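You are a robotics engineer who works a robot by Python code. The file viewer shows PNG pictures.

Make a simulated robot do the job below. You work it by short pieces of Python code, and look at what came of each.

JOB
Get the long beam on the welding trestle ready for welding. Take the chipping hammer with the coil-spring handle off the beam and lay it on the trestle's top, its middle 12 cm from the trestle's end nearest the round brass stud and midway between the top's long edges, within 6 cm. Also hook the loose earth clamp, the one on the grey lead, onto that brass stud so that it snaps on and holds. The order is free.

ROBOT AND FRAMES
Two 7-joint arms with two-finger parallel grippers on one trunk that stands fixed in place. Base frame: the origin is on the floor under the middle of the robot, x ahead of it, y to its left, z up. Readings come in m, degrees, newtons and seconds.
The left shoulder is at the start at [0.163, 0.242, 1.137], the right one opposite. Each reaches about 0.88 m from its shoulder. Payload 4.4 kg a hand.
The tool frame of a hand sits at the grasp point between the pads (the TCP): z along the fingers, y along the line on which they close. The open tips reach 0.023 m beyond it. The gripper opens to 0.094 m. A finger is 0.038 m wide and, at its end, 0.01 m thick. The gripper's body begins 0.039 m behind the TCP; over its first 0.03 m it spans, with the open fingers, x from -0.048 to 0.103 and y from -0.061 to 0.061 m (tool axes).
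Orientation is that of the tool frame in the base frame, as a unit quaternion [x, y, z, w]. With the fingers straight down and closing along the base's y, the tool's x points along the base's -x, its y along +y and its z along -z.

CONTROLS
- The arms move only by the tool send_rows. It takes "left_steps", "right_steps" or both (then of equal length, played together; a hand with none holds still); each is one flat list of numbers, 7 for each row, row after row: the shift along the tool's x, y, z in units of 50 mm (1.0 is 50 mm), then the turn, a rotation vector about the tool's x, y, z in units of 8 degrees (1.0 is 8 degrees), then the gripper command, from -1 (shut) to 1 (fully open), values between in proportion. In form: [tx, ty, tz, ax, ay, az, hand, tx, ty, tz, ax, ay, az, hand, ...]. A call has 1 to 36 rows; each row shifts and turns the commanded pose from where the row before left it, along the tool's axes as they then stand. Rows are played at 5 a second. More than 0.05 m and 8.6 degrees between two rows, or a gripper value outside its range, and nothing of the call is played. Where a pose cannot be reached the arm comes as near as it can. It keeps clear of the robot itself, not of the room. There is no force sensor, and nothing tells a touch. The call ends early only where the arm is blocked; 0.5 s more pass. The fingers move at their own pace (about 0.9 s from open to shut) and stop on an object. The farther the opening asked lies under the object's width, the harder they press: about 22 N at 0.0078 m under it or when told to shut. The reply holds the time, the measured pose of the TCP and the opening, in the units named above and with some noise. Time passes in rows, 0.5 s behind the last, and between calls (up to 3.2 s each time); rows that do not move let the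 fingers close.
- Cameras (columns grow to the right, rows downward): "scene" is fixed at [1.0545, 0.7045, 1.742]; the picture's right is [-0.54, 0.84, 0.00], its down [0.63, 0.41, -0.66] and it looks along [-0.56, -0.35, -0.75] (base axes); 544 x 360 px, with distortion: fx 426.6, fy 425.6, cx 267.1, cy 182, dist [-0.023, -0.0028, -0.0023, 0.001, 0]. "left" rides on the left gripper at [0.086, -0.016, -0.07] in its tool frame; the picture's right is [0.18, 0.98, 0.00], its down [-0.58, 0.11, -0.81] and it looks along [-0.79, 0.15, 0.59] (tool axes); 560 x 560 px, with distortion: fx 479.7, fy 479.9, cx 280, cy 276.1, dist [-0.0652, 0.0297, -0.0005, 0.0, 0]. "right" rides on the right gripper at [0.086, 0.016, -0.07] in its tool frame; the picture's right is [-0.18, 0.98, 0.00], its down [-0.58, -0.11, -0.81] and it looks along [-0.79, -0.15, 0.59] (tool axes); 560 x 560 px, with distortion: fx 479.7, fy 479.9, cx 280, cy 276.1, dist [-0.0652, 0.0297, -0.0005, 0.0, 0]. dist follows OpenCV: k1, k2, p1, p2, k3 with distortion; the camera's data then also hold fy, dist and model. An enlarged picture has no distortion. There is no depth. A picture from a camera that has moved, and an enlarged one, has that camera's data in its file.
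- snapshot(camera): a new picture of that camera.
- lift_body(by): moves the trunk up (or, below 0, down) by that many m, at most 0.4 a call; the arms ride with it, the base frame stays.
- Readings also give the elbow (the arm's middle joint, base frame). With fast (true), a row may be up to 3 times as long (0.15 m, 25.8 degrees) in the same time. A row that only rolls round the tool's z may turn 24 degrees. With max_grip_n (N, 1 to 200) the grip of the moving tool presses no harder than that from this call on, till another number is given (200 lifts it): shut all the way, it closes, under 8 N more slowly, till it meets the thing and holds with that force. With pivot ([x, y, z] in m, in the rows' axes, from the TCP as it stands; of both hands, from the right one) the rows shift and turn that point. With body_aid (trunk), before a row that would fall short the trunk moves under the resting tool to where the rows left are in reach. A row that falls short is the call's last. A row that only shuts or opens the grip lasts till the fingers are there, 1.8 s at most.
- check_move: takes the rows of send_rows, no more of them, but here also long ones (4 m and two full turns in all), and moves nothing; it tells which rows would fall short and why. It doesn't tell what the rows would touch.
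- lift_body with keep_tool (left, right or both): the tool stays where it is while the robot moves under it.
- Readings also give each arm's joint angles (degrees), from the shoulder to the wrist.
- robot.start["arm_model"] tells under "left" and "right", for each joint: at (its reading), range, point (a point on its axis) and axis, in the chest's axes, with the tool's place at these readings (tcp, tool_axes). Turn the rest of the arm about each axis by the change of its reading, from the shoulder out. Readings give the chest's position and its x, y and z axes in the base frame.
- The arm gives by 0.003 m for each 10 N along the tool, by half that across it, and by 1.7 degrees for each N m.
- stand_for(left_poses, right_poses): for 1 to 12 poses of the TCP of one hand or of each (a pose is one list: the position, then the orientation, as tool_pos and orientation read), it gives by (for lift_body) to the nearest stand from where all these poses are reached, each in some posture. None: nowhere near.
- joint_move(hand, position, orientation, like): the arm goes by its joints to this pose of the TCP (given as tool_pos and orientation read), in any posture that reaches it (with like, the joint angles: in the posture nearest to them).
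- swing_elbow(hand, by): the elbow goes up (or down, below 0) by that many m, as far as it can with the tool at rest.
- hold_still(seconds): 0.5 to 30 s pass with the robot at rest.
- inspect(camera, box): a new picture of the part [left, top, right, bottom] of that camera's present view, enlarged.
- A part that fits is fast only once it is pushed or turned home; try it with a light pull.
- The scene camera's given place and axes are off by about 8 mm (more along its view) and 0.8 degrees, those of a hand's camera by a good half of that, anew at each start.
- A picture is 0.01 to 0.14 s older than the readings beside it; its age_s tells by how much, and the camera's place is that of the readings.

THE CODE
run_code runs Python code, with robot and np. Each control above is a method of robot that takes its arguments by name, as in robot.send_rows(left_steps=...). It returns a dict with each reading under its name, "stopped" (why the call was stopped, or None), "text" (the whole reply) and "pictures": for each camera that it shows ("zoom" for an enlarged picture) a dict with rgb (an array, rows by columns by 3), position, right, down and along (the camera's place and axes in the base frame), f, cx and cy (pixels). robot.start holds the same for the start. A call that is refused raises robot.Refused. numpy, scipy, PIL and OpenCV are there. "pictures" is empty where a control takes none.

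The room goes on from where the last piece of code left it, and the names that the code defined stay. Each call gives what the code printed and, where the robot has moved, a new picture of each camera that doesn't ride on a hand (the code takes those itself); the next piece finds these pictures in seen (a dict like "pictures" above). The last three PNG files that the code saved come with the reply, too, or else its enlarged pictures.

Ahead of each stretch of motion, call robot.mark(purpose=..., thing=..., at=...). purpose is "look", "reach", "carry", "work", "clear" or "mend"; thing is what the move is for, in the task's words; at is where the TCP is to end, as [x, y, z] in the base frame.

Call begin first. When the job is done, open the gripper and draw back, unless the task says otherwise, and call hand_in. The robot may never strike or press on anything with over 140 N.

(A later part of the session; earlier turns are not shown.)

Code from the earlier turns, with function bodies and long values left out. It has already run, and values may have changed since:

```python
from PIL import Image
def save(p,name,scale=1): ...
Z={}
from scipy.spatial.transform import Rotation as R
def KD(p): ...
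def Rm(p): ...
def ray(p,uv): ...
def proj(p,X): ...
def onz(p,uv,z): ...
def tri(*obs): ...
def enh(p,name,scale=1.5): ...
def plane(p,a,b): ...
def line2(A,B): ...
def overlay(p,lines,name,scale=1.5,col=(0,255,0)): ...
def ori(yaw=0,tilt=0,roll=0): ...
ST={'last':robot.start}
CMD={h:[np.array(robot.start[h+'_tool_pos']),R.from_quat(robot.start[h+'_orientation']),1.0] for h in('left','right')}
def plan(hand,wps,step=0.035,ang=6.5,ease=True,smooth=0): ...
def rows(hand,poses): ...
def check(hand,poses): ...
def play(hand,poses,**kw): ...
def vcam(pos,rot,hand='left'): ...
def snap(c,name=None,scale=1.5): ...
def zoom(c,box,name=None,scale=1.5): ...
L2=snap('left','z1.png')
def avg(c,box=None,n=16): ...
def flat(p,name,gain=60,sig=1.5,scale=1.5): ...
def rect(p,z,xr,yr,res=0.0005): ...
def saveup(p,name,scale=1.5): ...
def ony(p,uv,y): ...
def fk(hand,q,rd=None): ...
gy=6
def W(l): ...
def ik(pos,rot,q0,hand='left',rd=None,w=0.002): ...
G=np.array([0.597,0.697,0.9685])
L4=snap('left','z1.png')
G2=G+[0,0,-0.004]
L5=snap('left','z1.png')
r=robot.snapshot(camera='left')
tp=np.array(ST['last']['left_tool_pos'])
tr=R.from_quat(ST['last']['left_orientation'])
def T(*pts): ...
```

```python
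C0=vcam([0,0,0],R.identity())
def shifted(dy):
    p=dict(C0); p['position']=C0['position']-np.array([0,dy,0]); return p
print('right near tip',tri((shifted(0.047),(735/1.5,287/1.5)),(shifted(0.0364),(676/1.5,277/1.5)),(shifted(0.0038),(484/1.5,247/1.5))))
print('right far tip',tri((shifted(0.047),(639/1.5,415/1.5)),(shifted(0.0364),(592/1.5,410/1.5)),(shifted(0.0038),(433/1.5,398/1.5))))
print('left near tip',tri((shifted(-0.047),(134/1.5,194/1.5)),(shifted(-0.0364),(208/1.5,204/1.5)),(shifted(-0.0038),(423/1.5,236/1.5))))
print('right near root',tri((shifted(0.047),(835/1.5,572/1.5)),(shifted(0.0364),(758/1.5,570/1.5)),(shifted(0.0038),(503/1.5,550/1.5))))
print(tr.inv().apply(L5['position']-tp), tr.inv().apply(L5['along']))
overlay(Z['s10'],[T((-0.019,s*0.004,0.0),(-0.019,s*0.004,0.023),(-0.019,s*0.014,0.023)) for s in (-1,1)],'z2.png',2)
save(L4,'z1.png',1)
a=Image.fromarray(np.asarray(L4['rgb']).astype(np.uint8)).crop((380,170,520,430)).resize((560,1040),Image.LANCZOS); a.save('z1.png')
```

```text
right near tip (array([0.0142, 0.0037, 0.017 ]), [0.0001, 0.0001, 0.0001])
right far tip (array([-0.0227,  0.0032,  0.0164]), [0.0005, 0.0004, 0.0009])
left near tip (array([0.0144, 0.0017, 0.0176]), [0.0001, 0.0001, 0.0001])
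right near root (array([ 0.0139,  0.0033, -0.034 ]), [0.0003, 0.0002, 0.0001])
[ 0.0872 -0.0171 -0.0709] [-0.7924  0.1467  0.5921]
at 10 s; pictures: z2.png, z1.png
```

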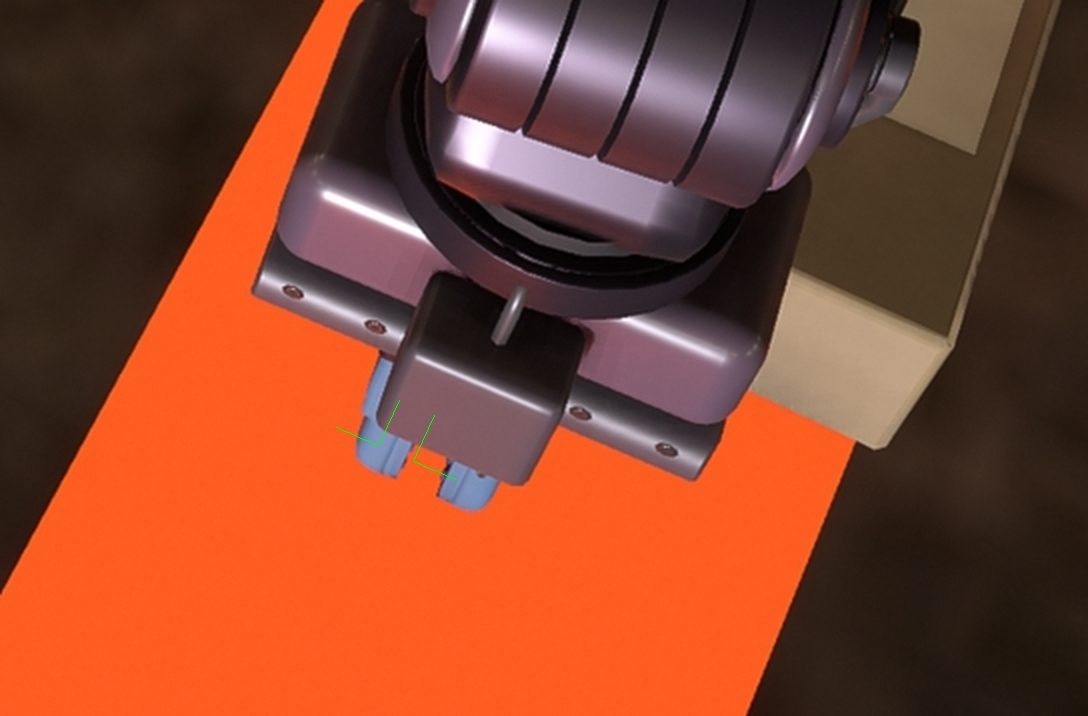

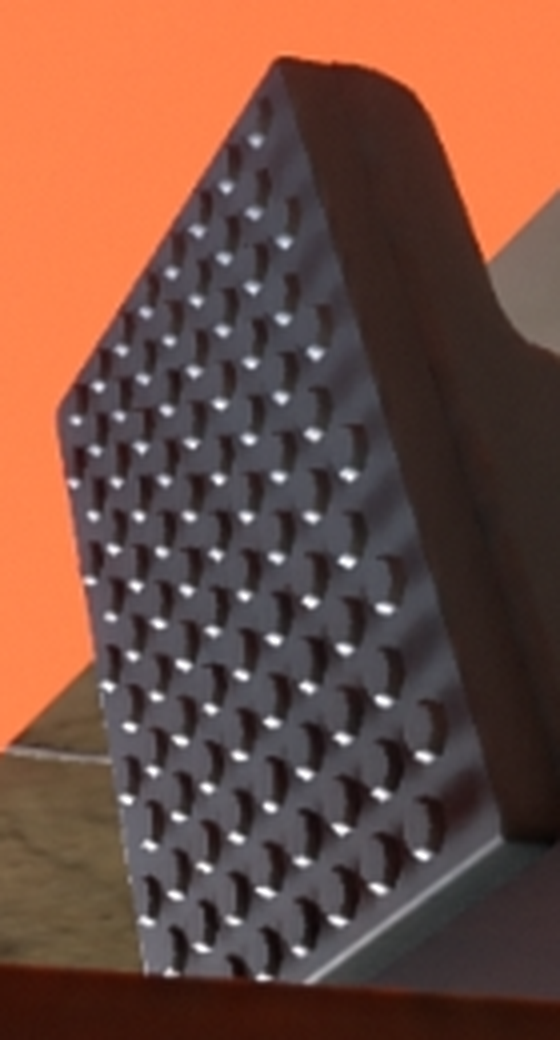

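```python
G3=G2+[0,0,-0.008]
robot.mark(purpose='mend',thing='chipping hammer: seat the shaft deeper between the pads',at=[float(x) for x in G3])
o=ori(gy,0)
play('left',[(G2,o,-0.6),(G3,o,-0.6),(G3,o,-0.6),(G3,o,-1)])
Z['l11']=zoom('left',[200,130,400,330],'z1.png')
```

```text
stopped: None pos [0.5958 0.6976 0.9563] err [-0.0012  0.0006 -0.0002] ang 0.27 w 0.0076 j [39.7, 90.4, -19.4, 68.2, 90.8, -87.7, -4.5] elbow [0.2615, 0.6053, 1.1335]
at 12 s; pictures: scene, z1.png
```

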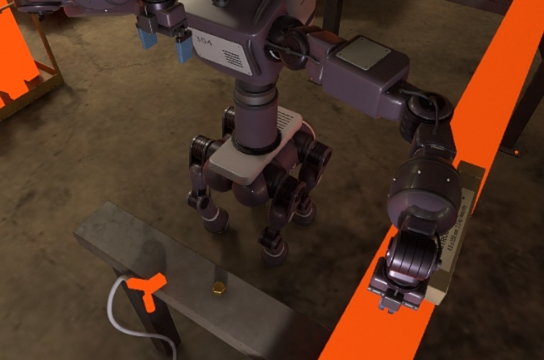

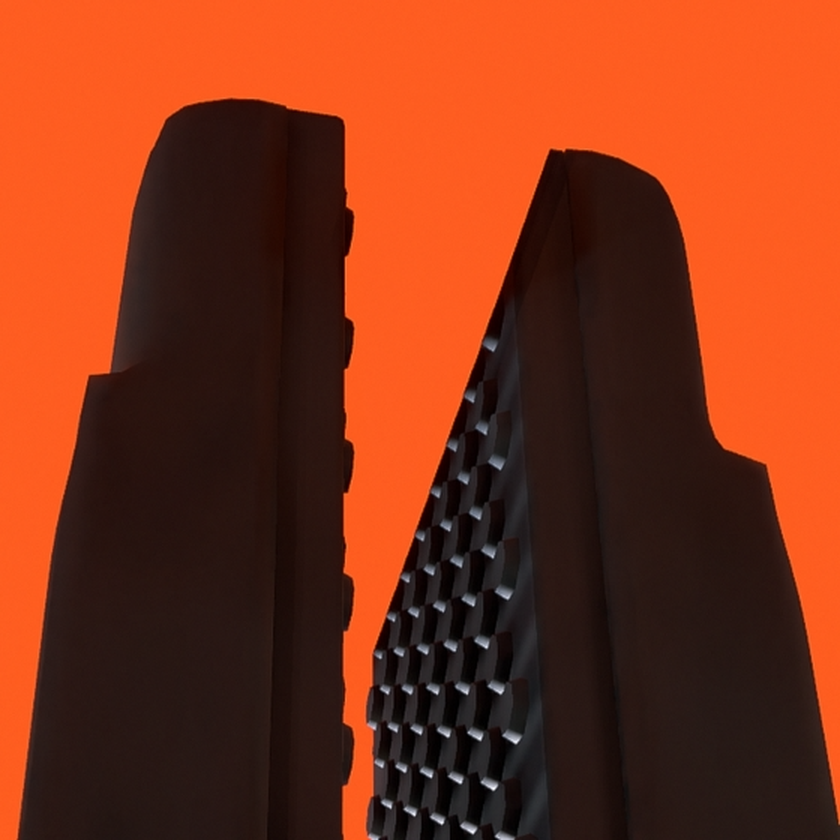

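```python
robot.mark(purpose='carry',thing='chipping hammer to the trestle top',at=[0.724,0.07,0.825])
play('left',plan('left',[(G3+[0,0,0.04],o,-1),(G3+[0.002,-0.035,0.075],o,-1)],step=0.025,smooth=0.8))
Z['l12']=zoom('left',[200,130,400,330],'z1.png'); L6=snap('left','z2.png')
```

```text
stopped: None pos [0.5995 0.6624 1.0307] err [ 0.0005  0.0004 -0.0008] ang 0.18 w 0.0002 j [42.4, 95.1, -16.6, 74.7, 93.6, -94.1, 1.5] elbow [0.2601, 0.6002, 1.167]
at 13 s; pictures: scene, z1.png, z2.png
```

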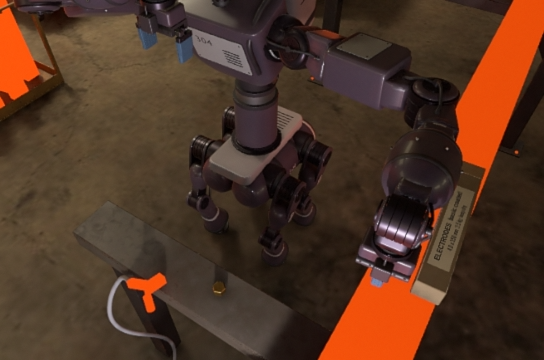

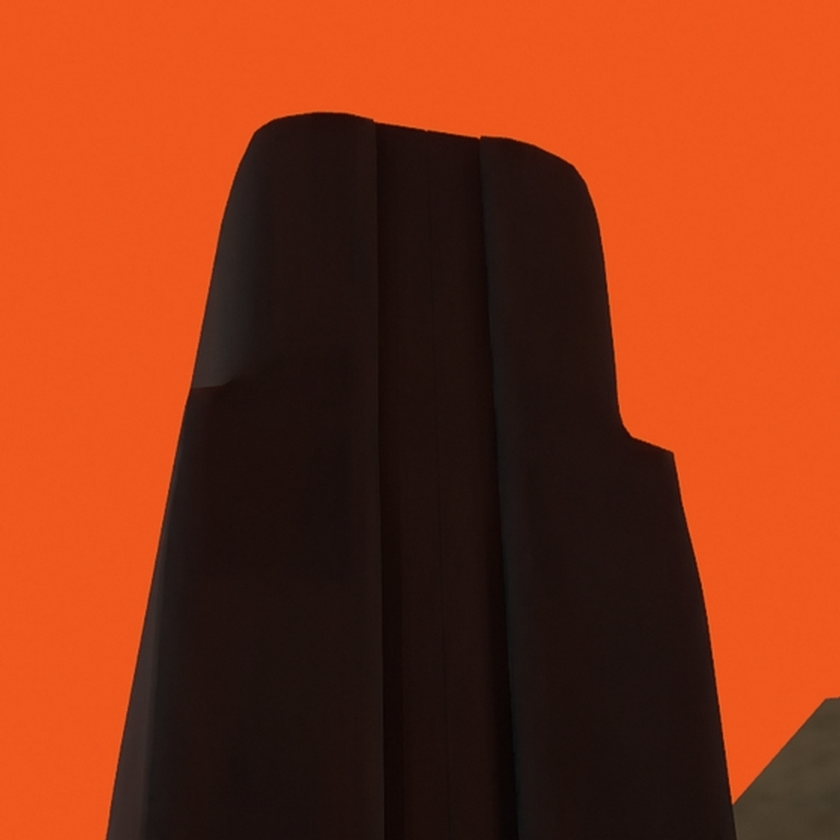

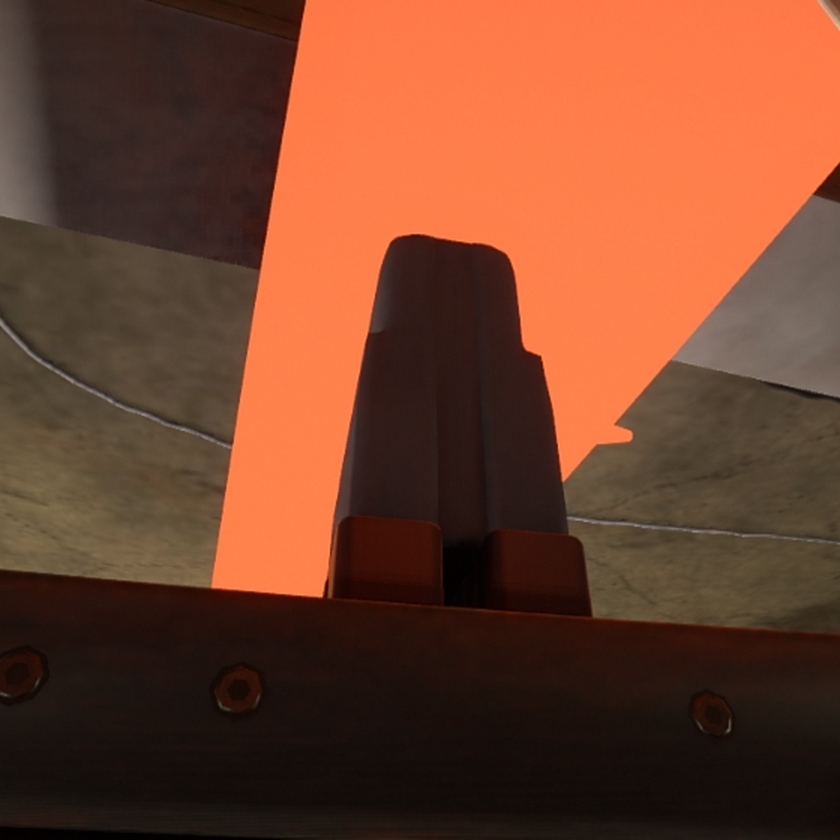

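```python
OFF=np.array([0.0042,-0.0027,0.006])
def cal(p):
    """left hand picture with the mount offset applied"""
    if p.get('cal'): return p
    Mt=Rm(C0); Rt=Rm(p).T@Mt
    q=dict(p); q['position']=np.array(p['position'])+Rt@OFF; q['cal']=True; return q
Z['l13']=zoom('left',[360,230,480,350],'z1.png')
Z['s11']=zoom('scene',[300,140,520,360],'z2.png',1.6)
for nm,p,uv in [('L6',L6,(631,436)),('L4',L4,(545,584)),('L2',L2,(640,286))]:
    print(nm,[onz(cal(p),np.array(uv)/1.5,z) for z in (0.935,0.945,0.955)])
print(tri((cal(L6),(631/1.5,436/1.5)),(cal(L4),(545/1.5,584/1.5))))
print('far tip',tri((cal(Z['l8']),(560/1.5,408/1.5)),(cal(Z['l4']),(345/1.5,397/1.5))))
print('box bottom',tri((cal(L4),(716/1.5,63/1.5)),(cal(Z['l9']),(772/1.5,255/1.5))))
print('box top',tri((cal(L4),(835/1.5,308/1.5)),(cal(Z['l9']),(624/1.5,755/1.5))))
print(line2(plane(cal(L6),(839/1.5,165/1.5),(565/1.5,482/1.5)),plane(cal(Z['l9']),(300/1.5,184/1.5),(700/1.5,244/1.5))))
print(line2(plane(cal(L6),(304/1.5,1),(212/1.5,585/1.5)),plane(cal(Z['l9']),(300/1.5,184/1.5),(700/1.5,244/1.5))))
```

```text
L6 [array([0.7105, 0.7797, 0.935 ]), array([0.698 , 0.7706, 0.945 ]), array([0.6856, 0.7615, 0.955 ])]
L4 [array([0.7168, 0.7754, 0.935 ]), array([0.6954, 0.7645, 0.945 ]), array([0.674 , 0.7536, 0.955 ])]
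L2 [array([0.7038, 0.7776, 0.935 ]), array([0.695 , 0.7654, 0.945 ]), array([0.6862, 0.7533, 0.955 ])]
(array([0.6956, 0.7666, 0.946 ]), [0.0023, 0.0023])
far tip (array([0.6961, 0.7648, 0.9458]), [0.0005, 0.0005])
box bottom (array([0.5458, 0.7252, 0.9311]), [0.0002, 0.0002])
box top (array([0.5448, 0.7233, 0.9821]), [0.0003, 0.0003])
(array([0.6   , 0.773 , 0.9305]), array([-1.    , -0.004 , -0.0016]))
(array([0.6   , 0.629 , 0.9323]), array([-1.    , -0.0003, -0.0016]))
at 13 s; pictures: z1.png, z2.png
```

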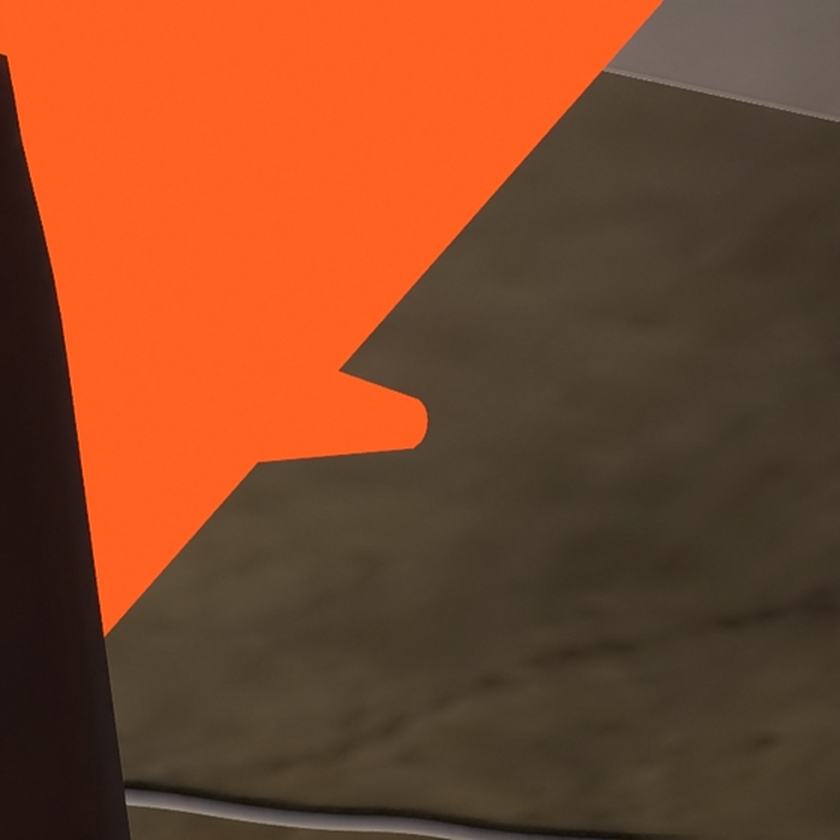

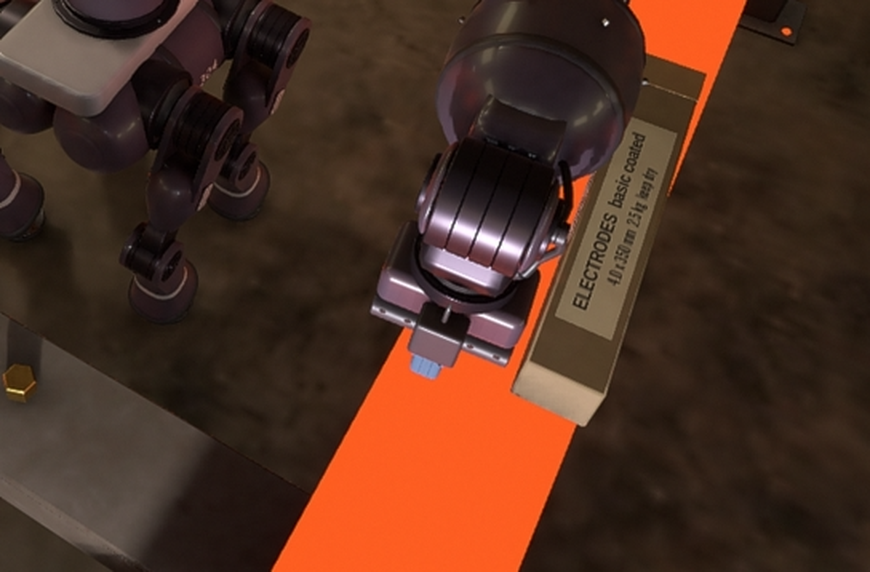

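```python
def omask(p):
    a=np.asarray(p['rgb']).astype(float); return (a[...,0]>200)&(a[...,0]-a[...,2]>130)&(a[...,1]<160)
def edge_y(p,a,b,z=0.931):
    n,d=plane(cal(p),np.array(a)/1.5,np.array(b)/1.5); 
    return [(d-n[0]*x-n[2]*z)/n[1] for x in (0.65,0.75)]
print('edge L2',edge_y(Z['l4'],(839,49),(0,537)))
print('edge L6',edge_y(Z['l13'],(663,0),(104,637)))
print('edge L4',edge_y(L4,(818,289),(575,535)),'L5',edge_y(L5,(827,304),(609,514)))
for nm,p,pts in [('L2',Z['l4'],[(364,395),(325,351),(360,383),(237,402),(349,416)]),('L6',Z['l13'],[(428,420),(340,371),(419,399),(259,462),(413,448)])]:
    q=[onz(cal(p),np.array(uv)/1.5,0.9458) for uv in pts]; print(nm,np.array(q)[:,:2])
    d1=q[2]-q[1]; d2=q[4]-q[3]; print(' edge angles',np.degrees(np.arctan2(-d1[0],d1[1])),np.degrees(np.arctan2(-d2[0],d2[1])))
a=Image.fromarray(np.asarray(L4['rgb']).astype(np.uint8)).crop((310,340,410,420)).resize((800,640),Image.LANCZOS); a.save('z1.png')
for nm,p,uv in [('coil start',Z['l9'],(700,440)),('head near',Z['l8'],(128,345)),('head mid',Z['l8'],(370,375))]:
    print(nm,[ony(cal(p),np.array(uv)/1.5,y) for y in (0.64,0.66,0.69,0.71)])
```

```text
edge L2 [np.float64(0.773055031346953), np.float64(0.7735902778757)]
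edge L6 [np.float64(0.7721730289765909), np.float64(0.7725534300882412)]
edge L4 [np.float64(0.7723151574920802), np.float64(0.7733870978583293)] L5 [np.float64(0.7707324025659752), np.float64(0.7708348331060253)]
L2 [[0.694  0.766 ]
 [0.6914 0.7564]
 [0.6928 0.7639]
 [0.7033 0.7564]
 [0.6976 0.7679]]
 edge angles -11.316558891734038 26.55335071072703
L6 [[0.6965 0.7702]
 [0.6924 0.7601]
 [0.6941 0.768 ]
 [0.7057 0.76  ]
 [0.7004 0.7711]]
 edge angles -11.88190072056604 25.913413762305698
coil start [array([0.5557, 0.64  , 0.9466]), array([0.5536, 0.66  , 0.9473]), array([0.5504, 0.69  , 0.9484]), array([0.5483, 0.71  , 0.9491])]
head near [array([0.7065, 0.64  , 0.9438]), array([0.7144, 0.66  , 0.9443]), array([0.7263, 0.69  , 0.9451]), array([0.7342, 0.71  , 0.9457])]
head mid [array([0.6826, 0.64  , 0.9429]), array([0.6889, 0.66  , 0.9434]), array([0.6984, 0.69  , 0.9441]), array([0.7047, 0.71  , 0.9446])]
at 13 s; pictures: z1.png
```

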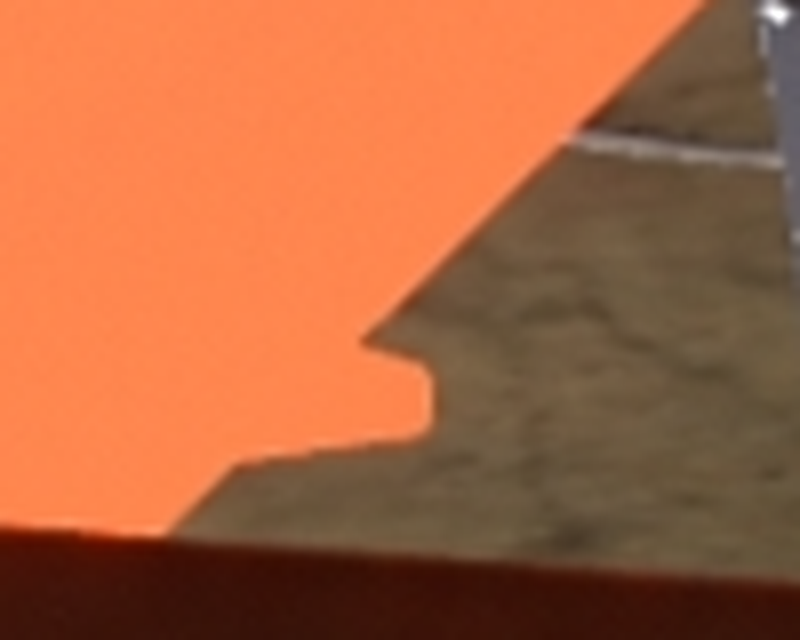

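```python
def gv(w): return 2*w/0.094-1
gy=5; o=ori(gy,0)
H=np.array([0.528,0.6845,1.013])
robot.mark(purpose='mend',thing='chipping hammer: grasp anew on the coil handle',at=[0.528,0.6845,0.957])
play('left',plan('left',[(H+[0.005,0,0.012],o,gv(0.043)),(H,o,gv(0.043))],step=0.025,smooth=0.5))
L7=snap('left','z1.png'); Z['s12']=zoom('scene',[360,215,480,325],'z2.png',1.6)
```

```text
stopped: None pos [0.5269 0.6853 1.0119] err [-0.0011  0.0008 -0.0011] ang 0.24 w 0.0434 j [20.0, 119.4, -28.4, 83.5, 124.2, -66.5, -9.8] elbow [0.2164, 0.5744, 1.2965]
at 15 s; pictures: scene, z1.png, z2.png
```

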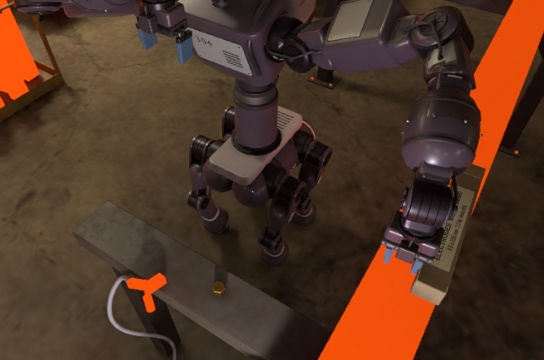

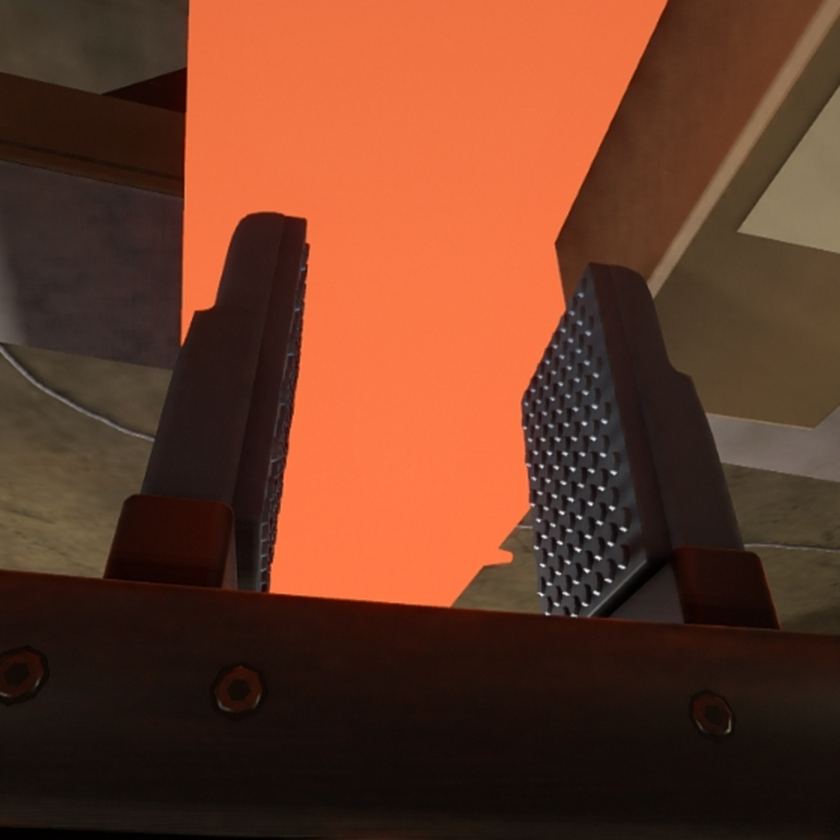

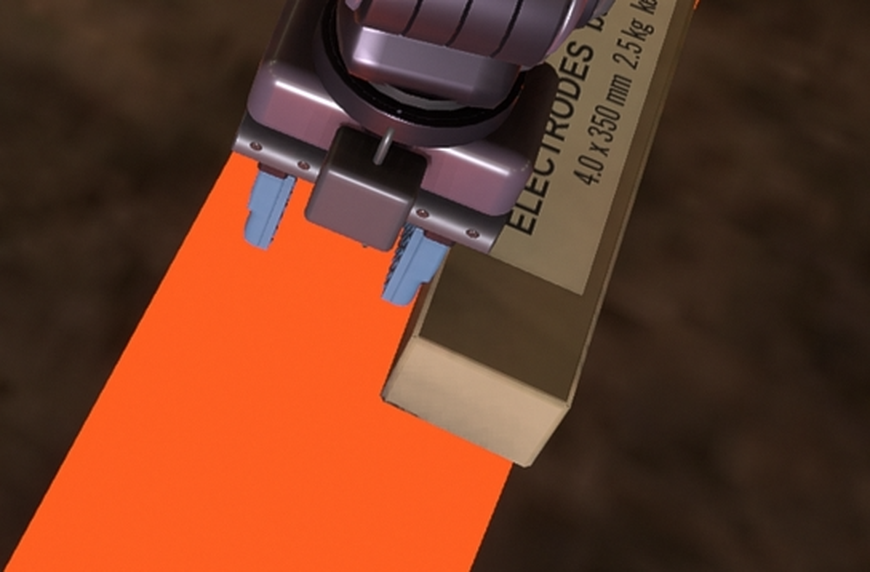

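```python
tp=np.array(ST['last']['left_tool_pos']); tr=R.from_quat(ST['last']['left_orientation'])
c7=cal(L7)
for uv,z in [((556,243),0.931),((667,0),0.931),((650,282),0.981),((826,0),0.981)]:
    X=onz(c7,np.array(uv)/1.5,z); print(X,tr.inv().apply(X-tp))
print('box corner',tri((c7,(556/1.5,243/1.5)),(cal(Z['l9']),(772/1.5,255/1.5))))
print('tip',onz(c7,(513/1.5,555/1.5),0.9458),tri((c7,(513/1.5,555/1.5)),(cal(Z['l13']),(428/1.5,420/1.5))), edge_y(L7,(528,510),(451,606)))
def onx_tool(p,uv,x):
    o,v=ray(p,uv); o=tr.inv().apply(o-tp); v=tr.inv().apply(v); return o+v*(x-o[0])/v[0]
for uv in [(592,264),(640,275),(670,368),(692,377),(742,550),(762,553),(668,560)]: print(uv,onx_tool(c7,np.array(uv)/1.5,0.0185))
```

```text
[0.5467 0.7255 0.931 ] [-0.0232  0.0381  0.0811]
[0.4847 0.7216 0.931 ] [0.039  0.0395 0.0811]
[0.5128 0.7225 0.981 ] [0.0108 0.0381 0.0311]
[0.4627 0.7195 0.981 ] [0.0611 0.0395 0.031 ]
box corner (array([0.546 , 0.7252, 0.9313]), [0.0004, 0.0004])
tip [0.695  0.7704 0.9458] (array([0.6992, 0.7722, 0.9436]), [0.0, 0.0]) [np.float64(0.7728469415786445), np.float64(0.7737378593860212)]
(592, 264) [0.0185 0.023  0.0242]
(640, 275) [0.0185 0.0312 0.0233]
(670, 368) [0.0185 0.032  0.0035]
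(692, 377) [0.0185 0.0353 0.0023]
(742, 550) [ 0.0185  0.0354 -0.0257]
(762, 553) [ 0.0185  0.0382 -0.0259]
(668, 560) [ 0.0185  0.0249 -0.0278]
at 15 s; pictures: none, as the robot has not moved
```

```python
G=np.array([0.528,0.6835,0.9575])
robot.mark(purpose='mend',thing='chipping hammer: grasp anew on the coil handle',at=[float(x) for x in G])
play('left',plan('left',[(G+[0,0,0.045],o,gv(0.043)),(G,o,gv(0.043))],step=0.014))
L8=snap('left','z1.png')
e=np.array(ST['last']['left_tool_pos'])-G
if abs(e[2])<0.003:
    play('left',[(G,o,-1)]); L9=snap('left','z2.png')
```

```text
stopped: None pos [0.5281 0.6849 0.9561] err [ 0.0001  0.0014 -0.0014] ang 0.27 w 0.0434 j [18.5, 112.2, -25.9, 83.9, 116.4, -64.9, -6.1] elbow [0.2225, 0.595, 1.2543]
stopped: None pos [0.528  0.6849 0.9562] err [ 0.      0.0014 -0.0013] ang 0.24 w 0.0293 j [18.5, 112.3, -25.9, 83.8, 116.4, -65.0, -6.1] elbow [0.2225, 0.595, 1.2543]
at 17 s; pictures: scene, z1.png, z2.png
```

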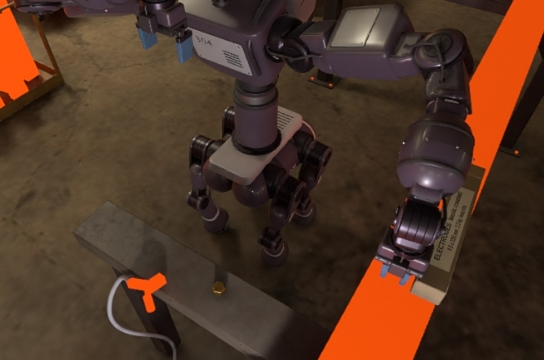

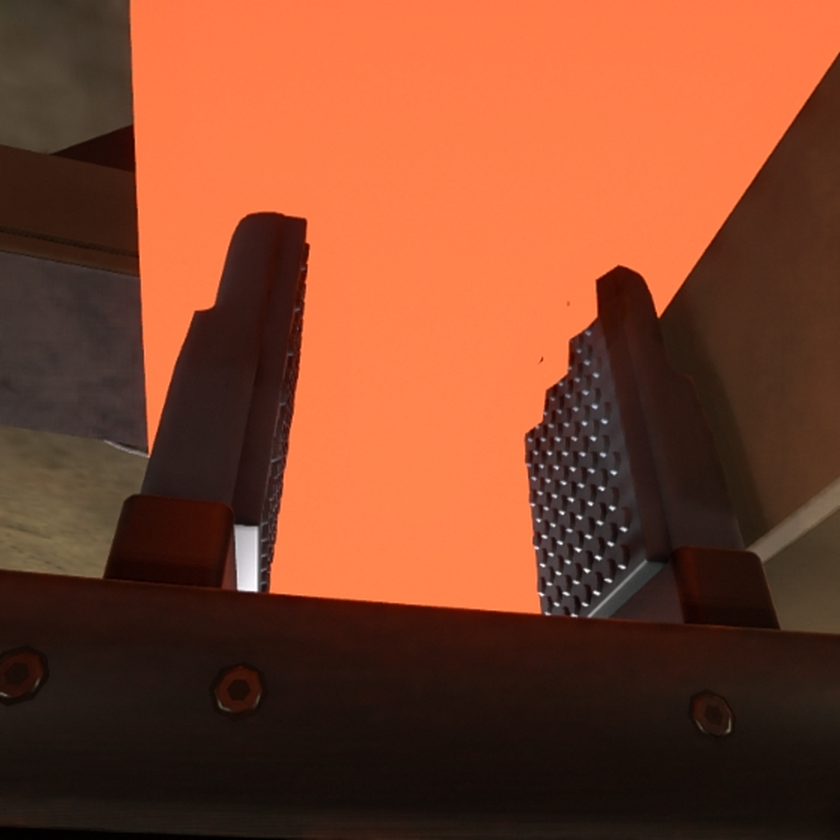

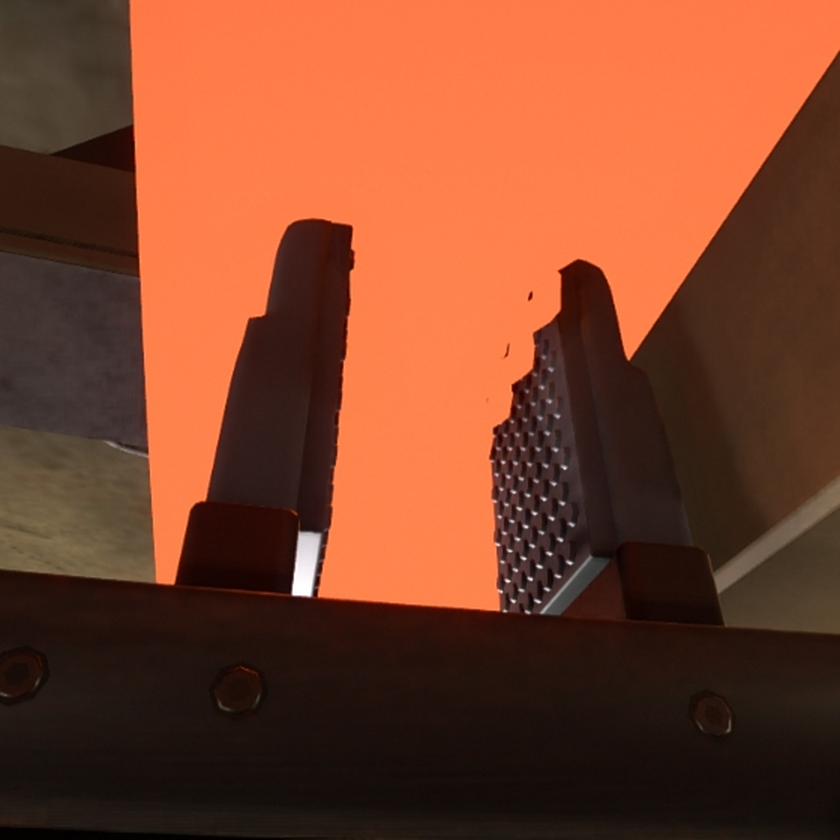

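```python
Za=zoom('left',[290,150,430,310])
robot.mark(purpose='carry',thing='chipping hammer to the trestle top',at=[0.724,0.0,0.825])
play('left',plan('left',[(G+[0,-0.001,0.016],o,-1)],step=0.006,ease=False))
Zb=zoom('left',[290,150,430,310])
Image.fromarray(np.hstack([Za['rgb'],Zb['rgb']]).astype(np.uint8)).save('z1.png')
L10=snap('left','z2.png')
```

```text
stopped: None pos [0.5278 0.6835 0.9722] err [-0.0002  0.001  -0.0013] ang 0.27 w 0.0293 j [18.7, 114.3, -26.4, 83.8, 118.6, -65.4, -7.0] elbow [0.2165, 0.5877, 1.2666]
at 18 s; pictures: scene, z1.png, z2.png
```

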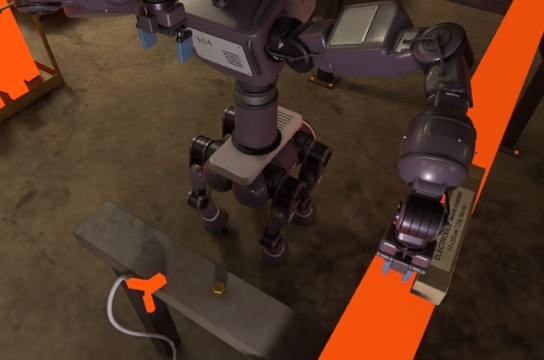

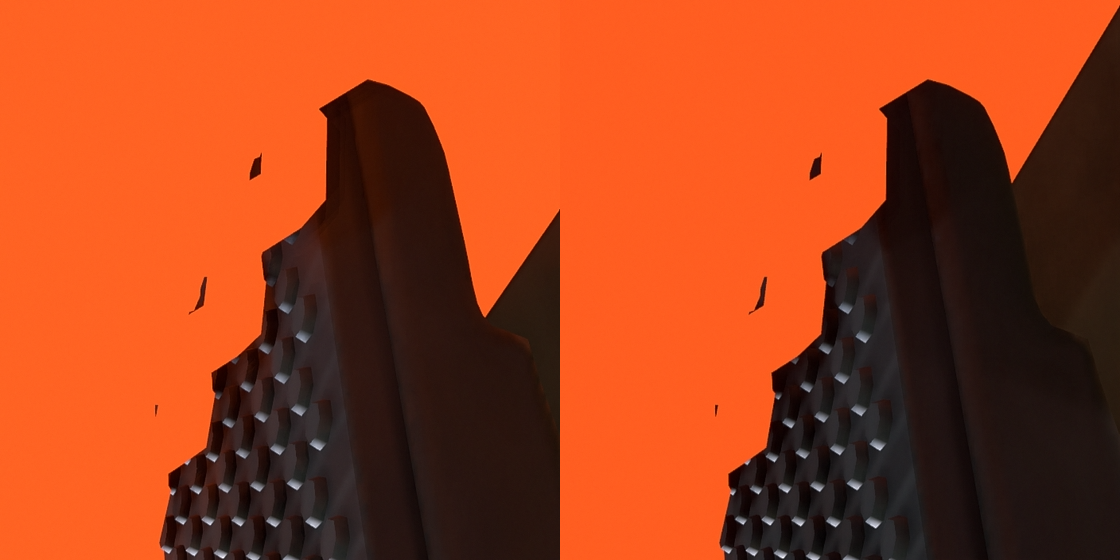

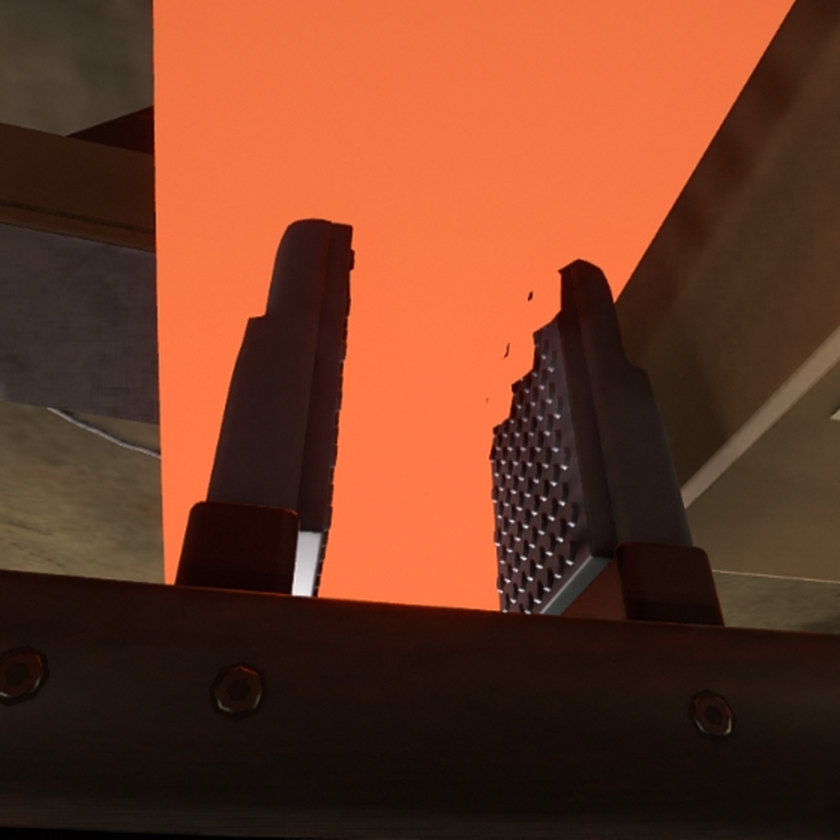

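```python
YL=[[(0.765,0.22,0.82),(0.826,0.226,0.828),(0.87,0.27,0.82)],[(0.826,0.226,0.828),(0.8165,0.149,0.796)],[(0.718,0.355,0.797),(0.718,0.355,0.82)],[(0.66,0.6,0.797),(0.66,-0.083,0.797),(0.789,-0.083,0.797),(0.789,0.6,0.797)]]
def vc(pos,rot,base):
    v=cal(vcam(pos,rot)); v['rgb']=base['rgb']; return v
M1=np.array([0.645,0.265,1.01])
overlay(vc(M1,ori(20,0),L10),YL,'z1.png',1)
overlay(vc([0.66,0.22,1.0],ori(32,0),L10),YL,'z2.png',1)
overlay(vc([0.724,0.02,0.98],ori(80,0),L10),YL,'z3.png',1)
g0=CMD['left'][0]
check('left',W([(g0+[0,-0.01,0.035],o,-1),([0.56,0.52,1.02],ori(8,0),-1),(M1,ori(20,0),-1),([0.724,0.0,0.9],ori(90,0),-1),([0.724,0.0,0.82],ori(90,0),-1)]));
```

```text
every row is in reach
at 18 s; pictures: scene, z1.png, z2.png, z3.png
```

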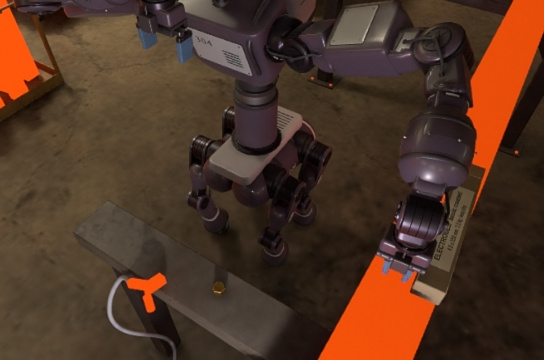

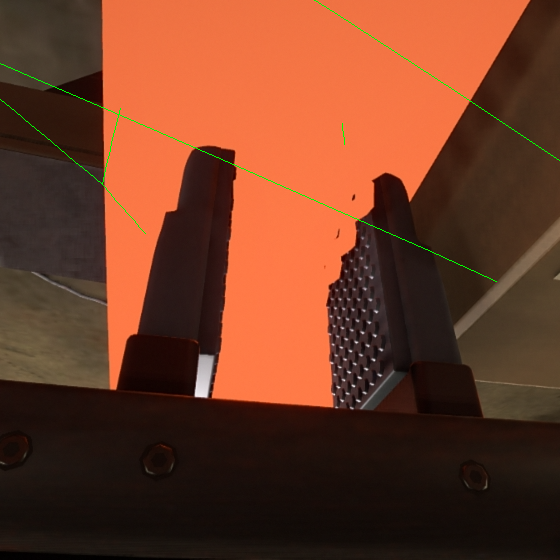

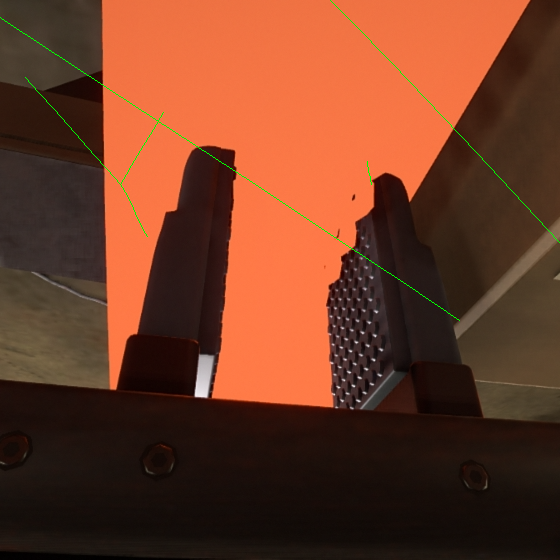

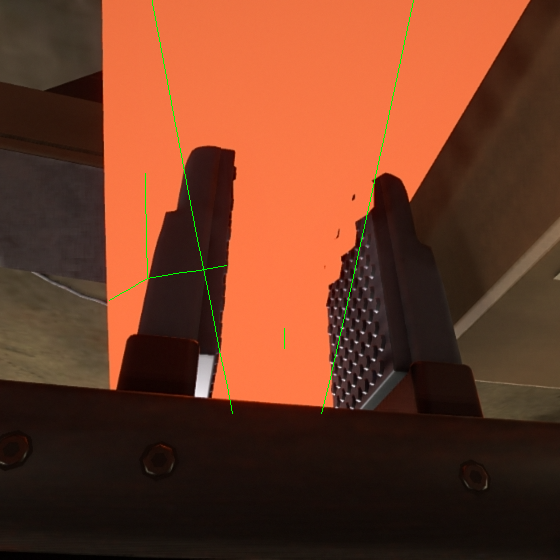

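```python
M1=np.array([0.66,0.22,1.0])
ps=plan('left',[(g0+[0,-0.012,0.035],o,-1),([0.565,0.54,1.02],ori(9,0),-1),(M1,ori(33,0),-1)],step=0.03,smooth=1.0)
play('left',ps)
L11=snap('left','z1.png'); Z['c1']=zoom('left',[0,50,220,270],'z2.png'); Z['s13']=zoom('scene',[90,160,300,340],'z3.png',2)
```

```text
stopped: None pos [0.6575 0.2212 0.9963] err [-0.0025  0.0012 -0.0037] ang 0.2 w 0.0293 j [89.2, 67.7, -58.8, 105.2, 89.5, -93.8, 90.3] elbow [0.4461, 0.4912, 1.1369]
at 24 s; pictures: scene, z1.png, z2.png, z3.png
```

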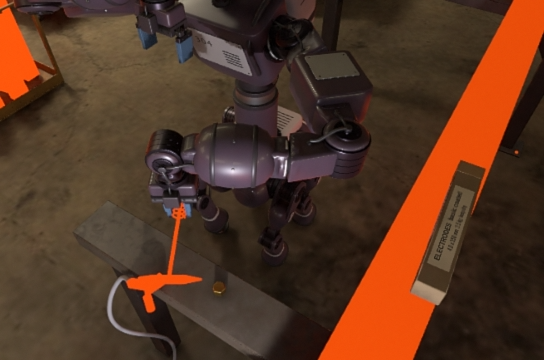

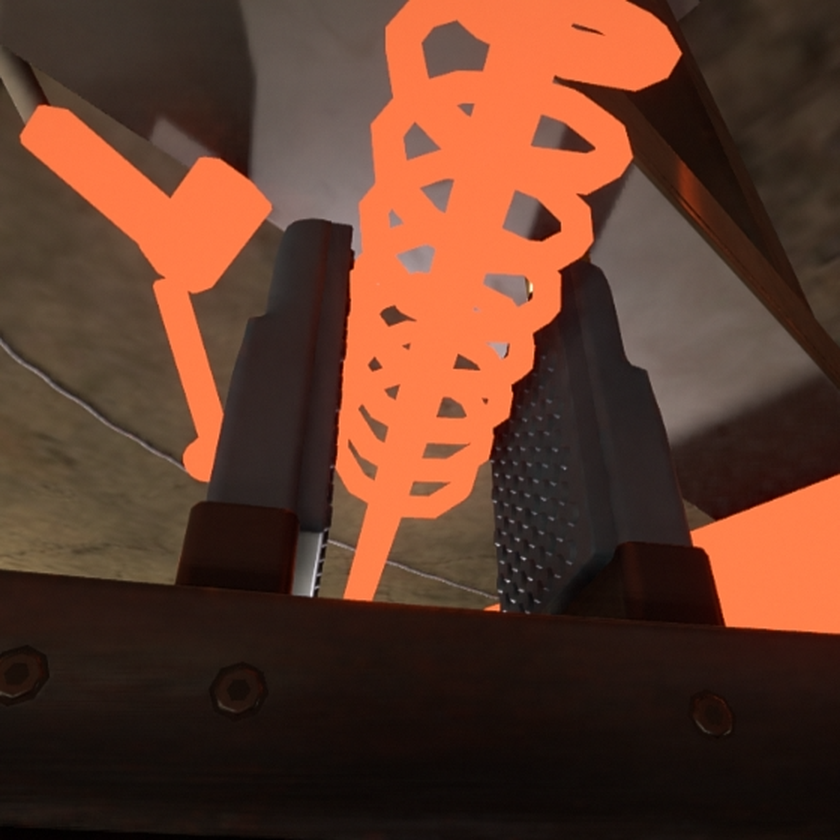

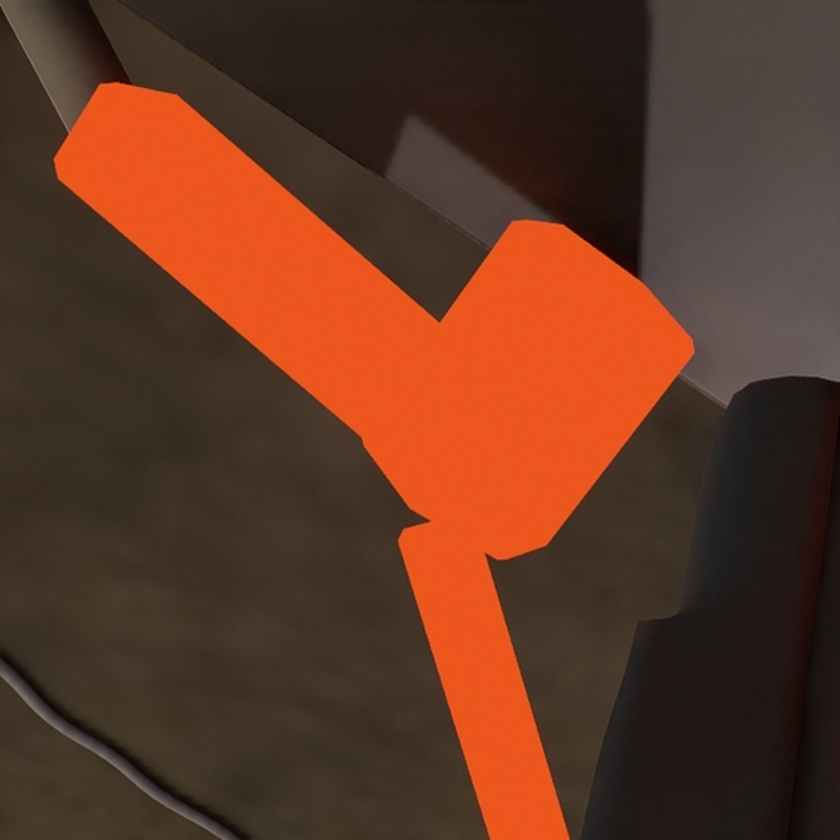

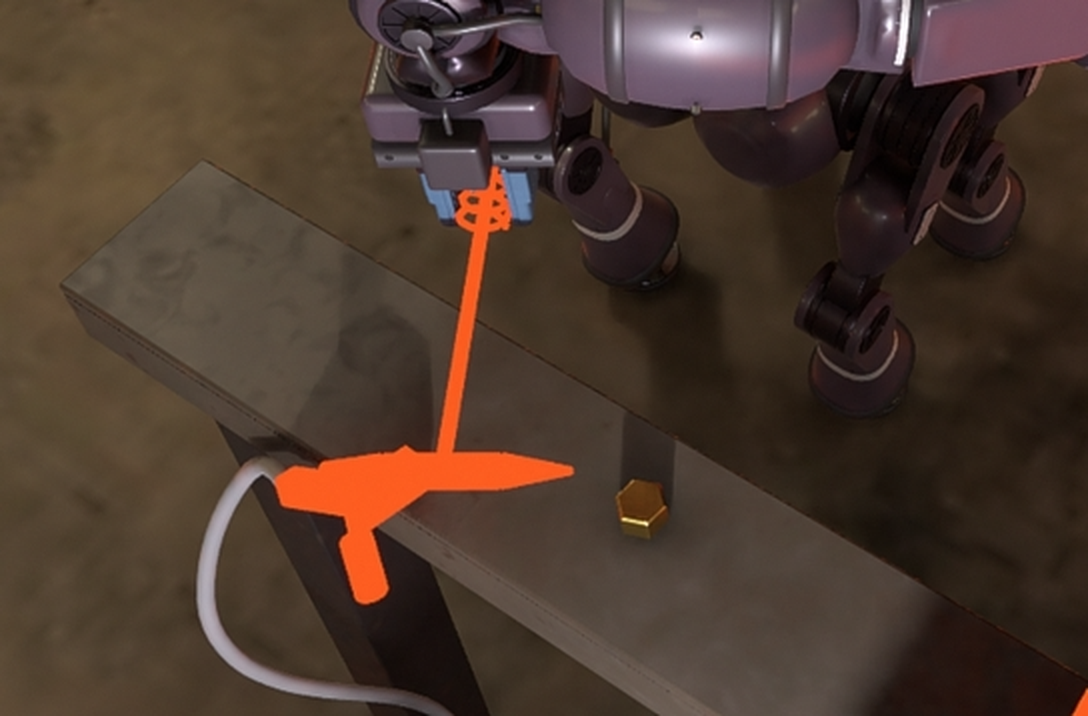

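```python
tp11=np.array(ST['last']['left_tool_pos']); tr11=R.from_quat(ST['last']['left_orientation'])
Z['s14']=zoom('scene',[150,180,220,240],'z1.png',1.6)
Z['c2']=zoom('left',[70,170,200,340],'z2.png',1.5)
Z['r3']=zoom('right',[370,100,490,220],'z3.png',1.5)
c1=cal(Z['c1']); c11=cal(L11)
print('lead end',tri((Z['s4'],(222/1.5,200/1.5)),(c1,(105/1.5,128/1.5))))
print('body near end',tri((Z['s4'],(462/1.5,165/1.5)),(c1,(610/1.5,290/1.5))))
print('bar root',tri((Z['s4'],(352/1.5,290/1.5)),(c1,(440/1.5,535/1.5))))
print('bar end',tri((Z['s4'],(382/1.5,395/1.5)),(c11,(203/1.5,462/1.5))))
print('bar end r',ray(Z['r1'],(385,345)))
```

```text
lead end (array([0.8166, 0.1528, 0.7972]), [0.0025, 0.0025])
body near end (array([0.7692, 0.2235, 0.82  ]), [0.0006, 0.0006])
bar root (array([0.8264, 0.2275, 0.8291]), [0.0007, 0.0007])
bar end (array([0.8622, 0.281 , 0.8808]), [0.0059, 0.0059])
bar end r (array([0.3695, 0.0759, 1.3106]), array([ 0.6732,  0.2189, -0.7064]))
at 24 s; pictures: z1.png, z2.png, z3.png
```

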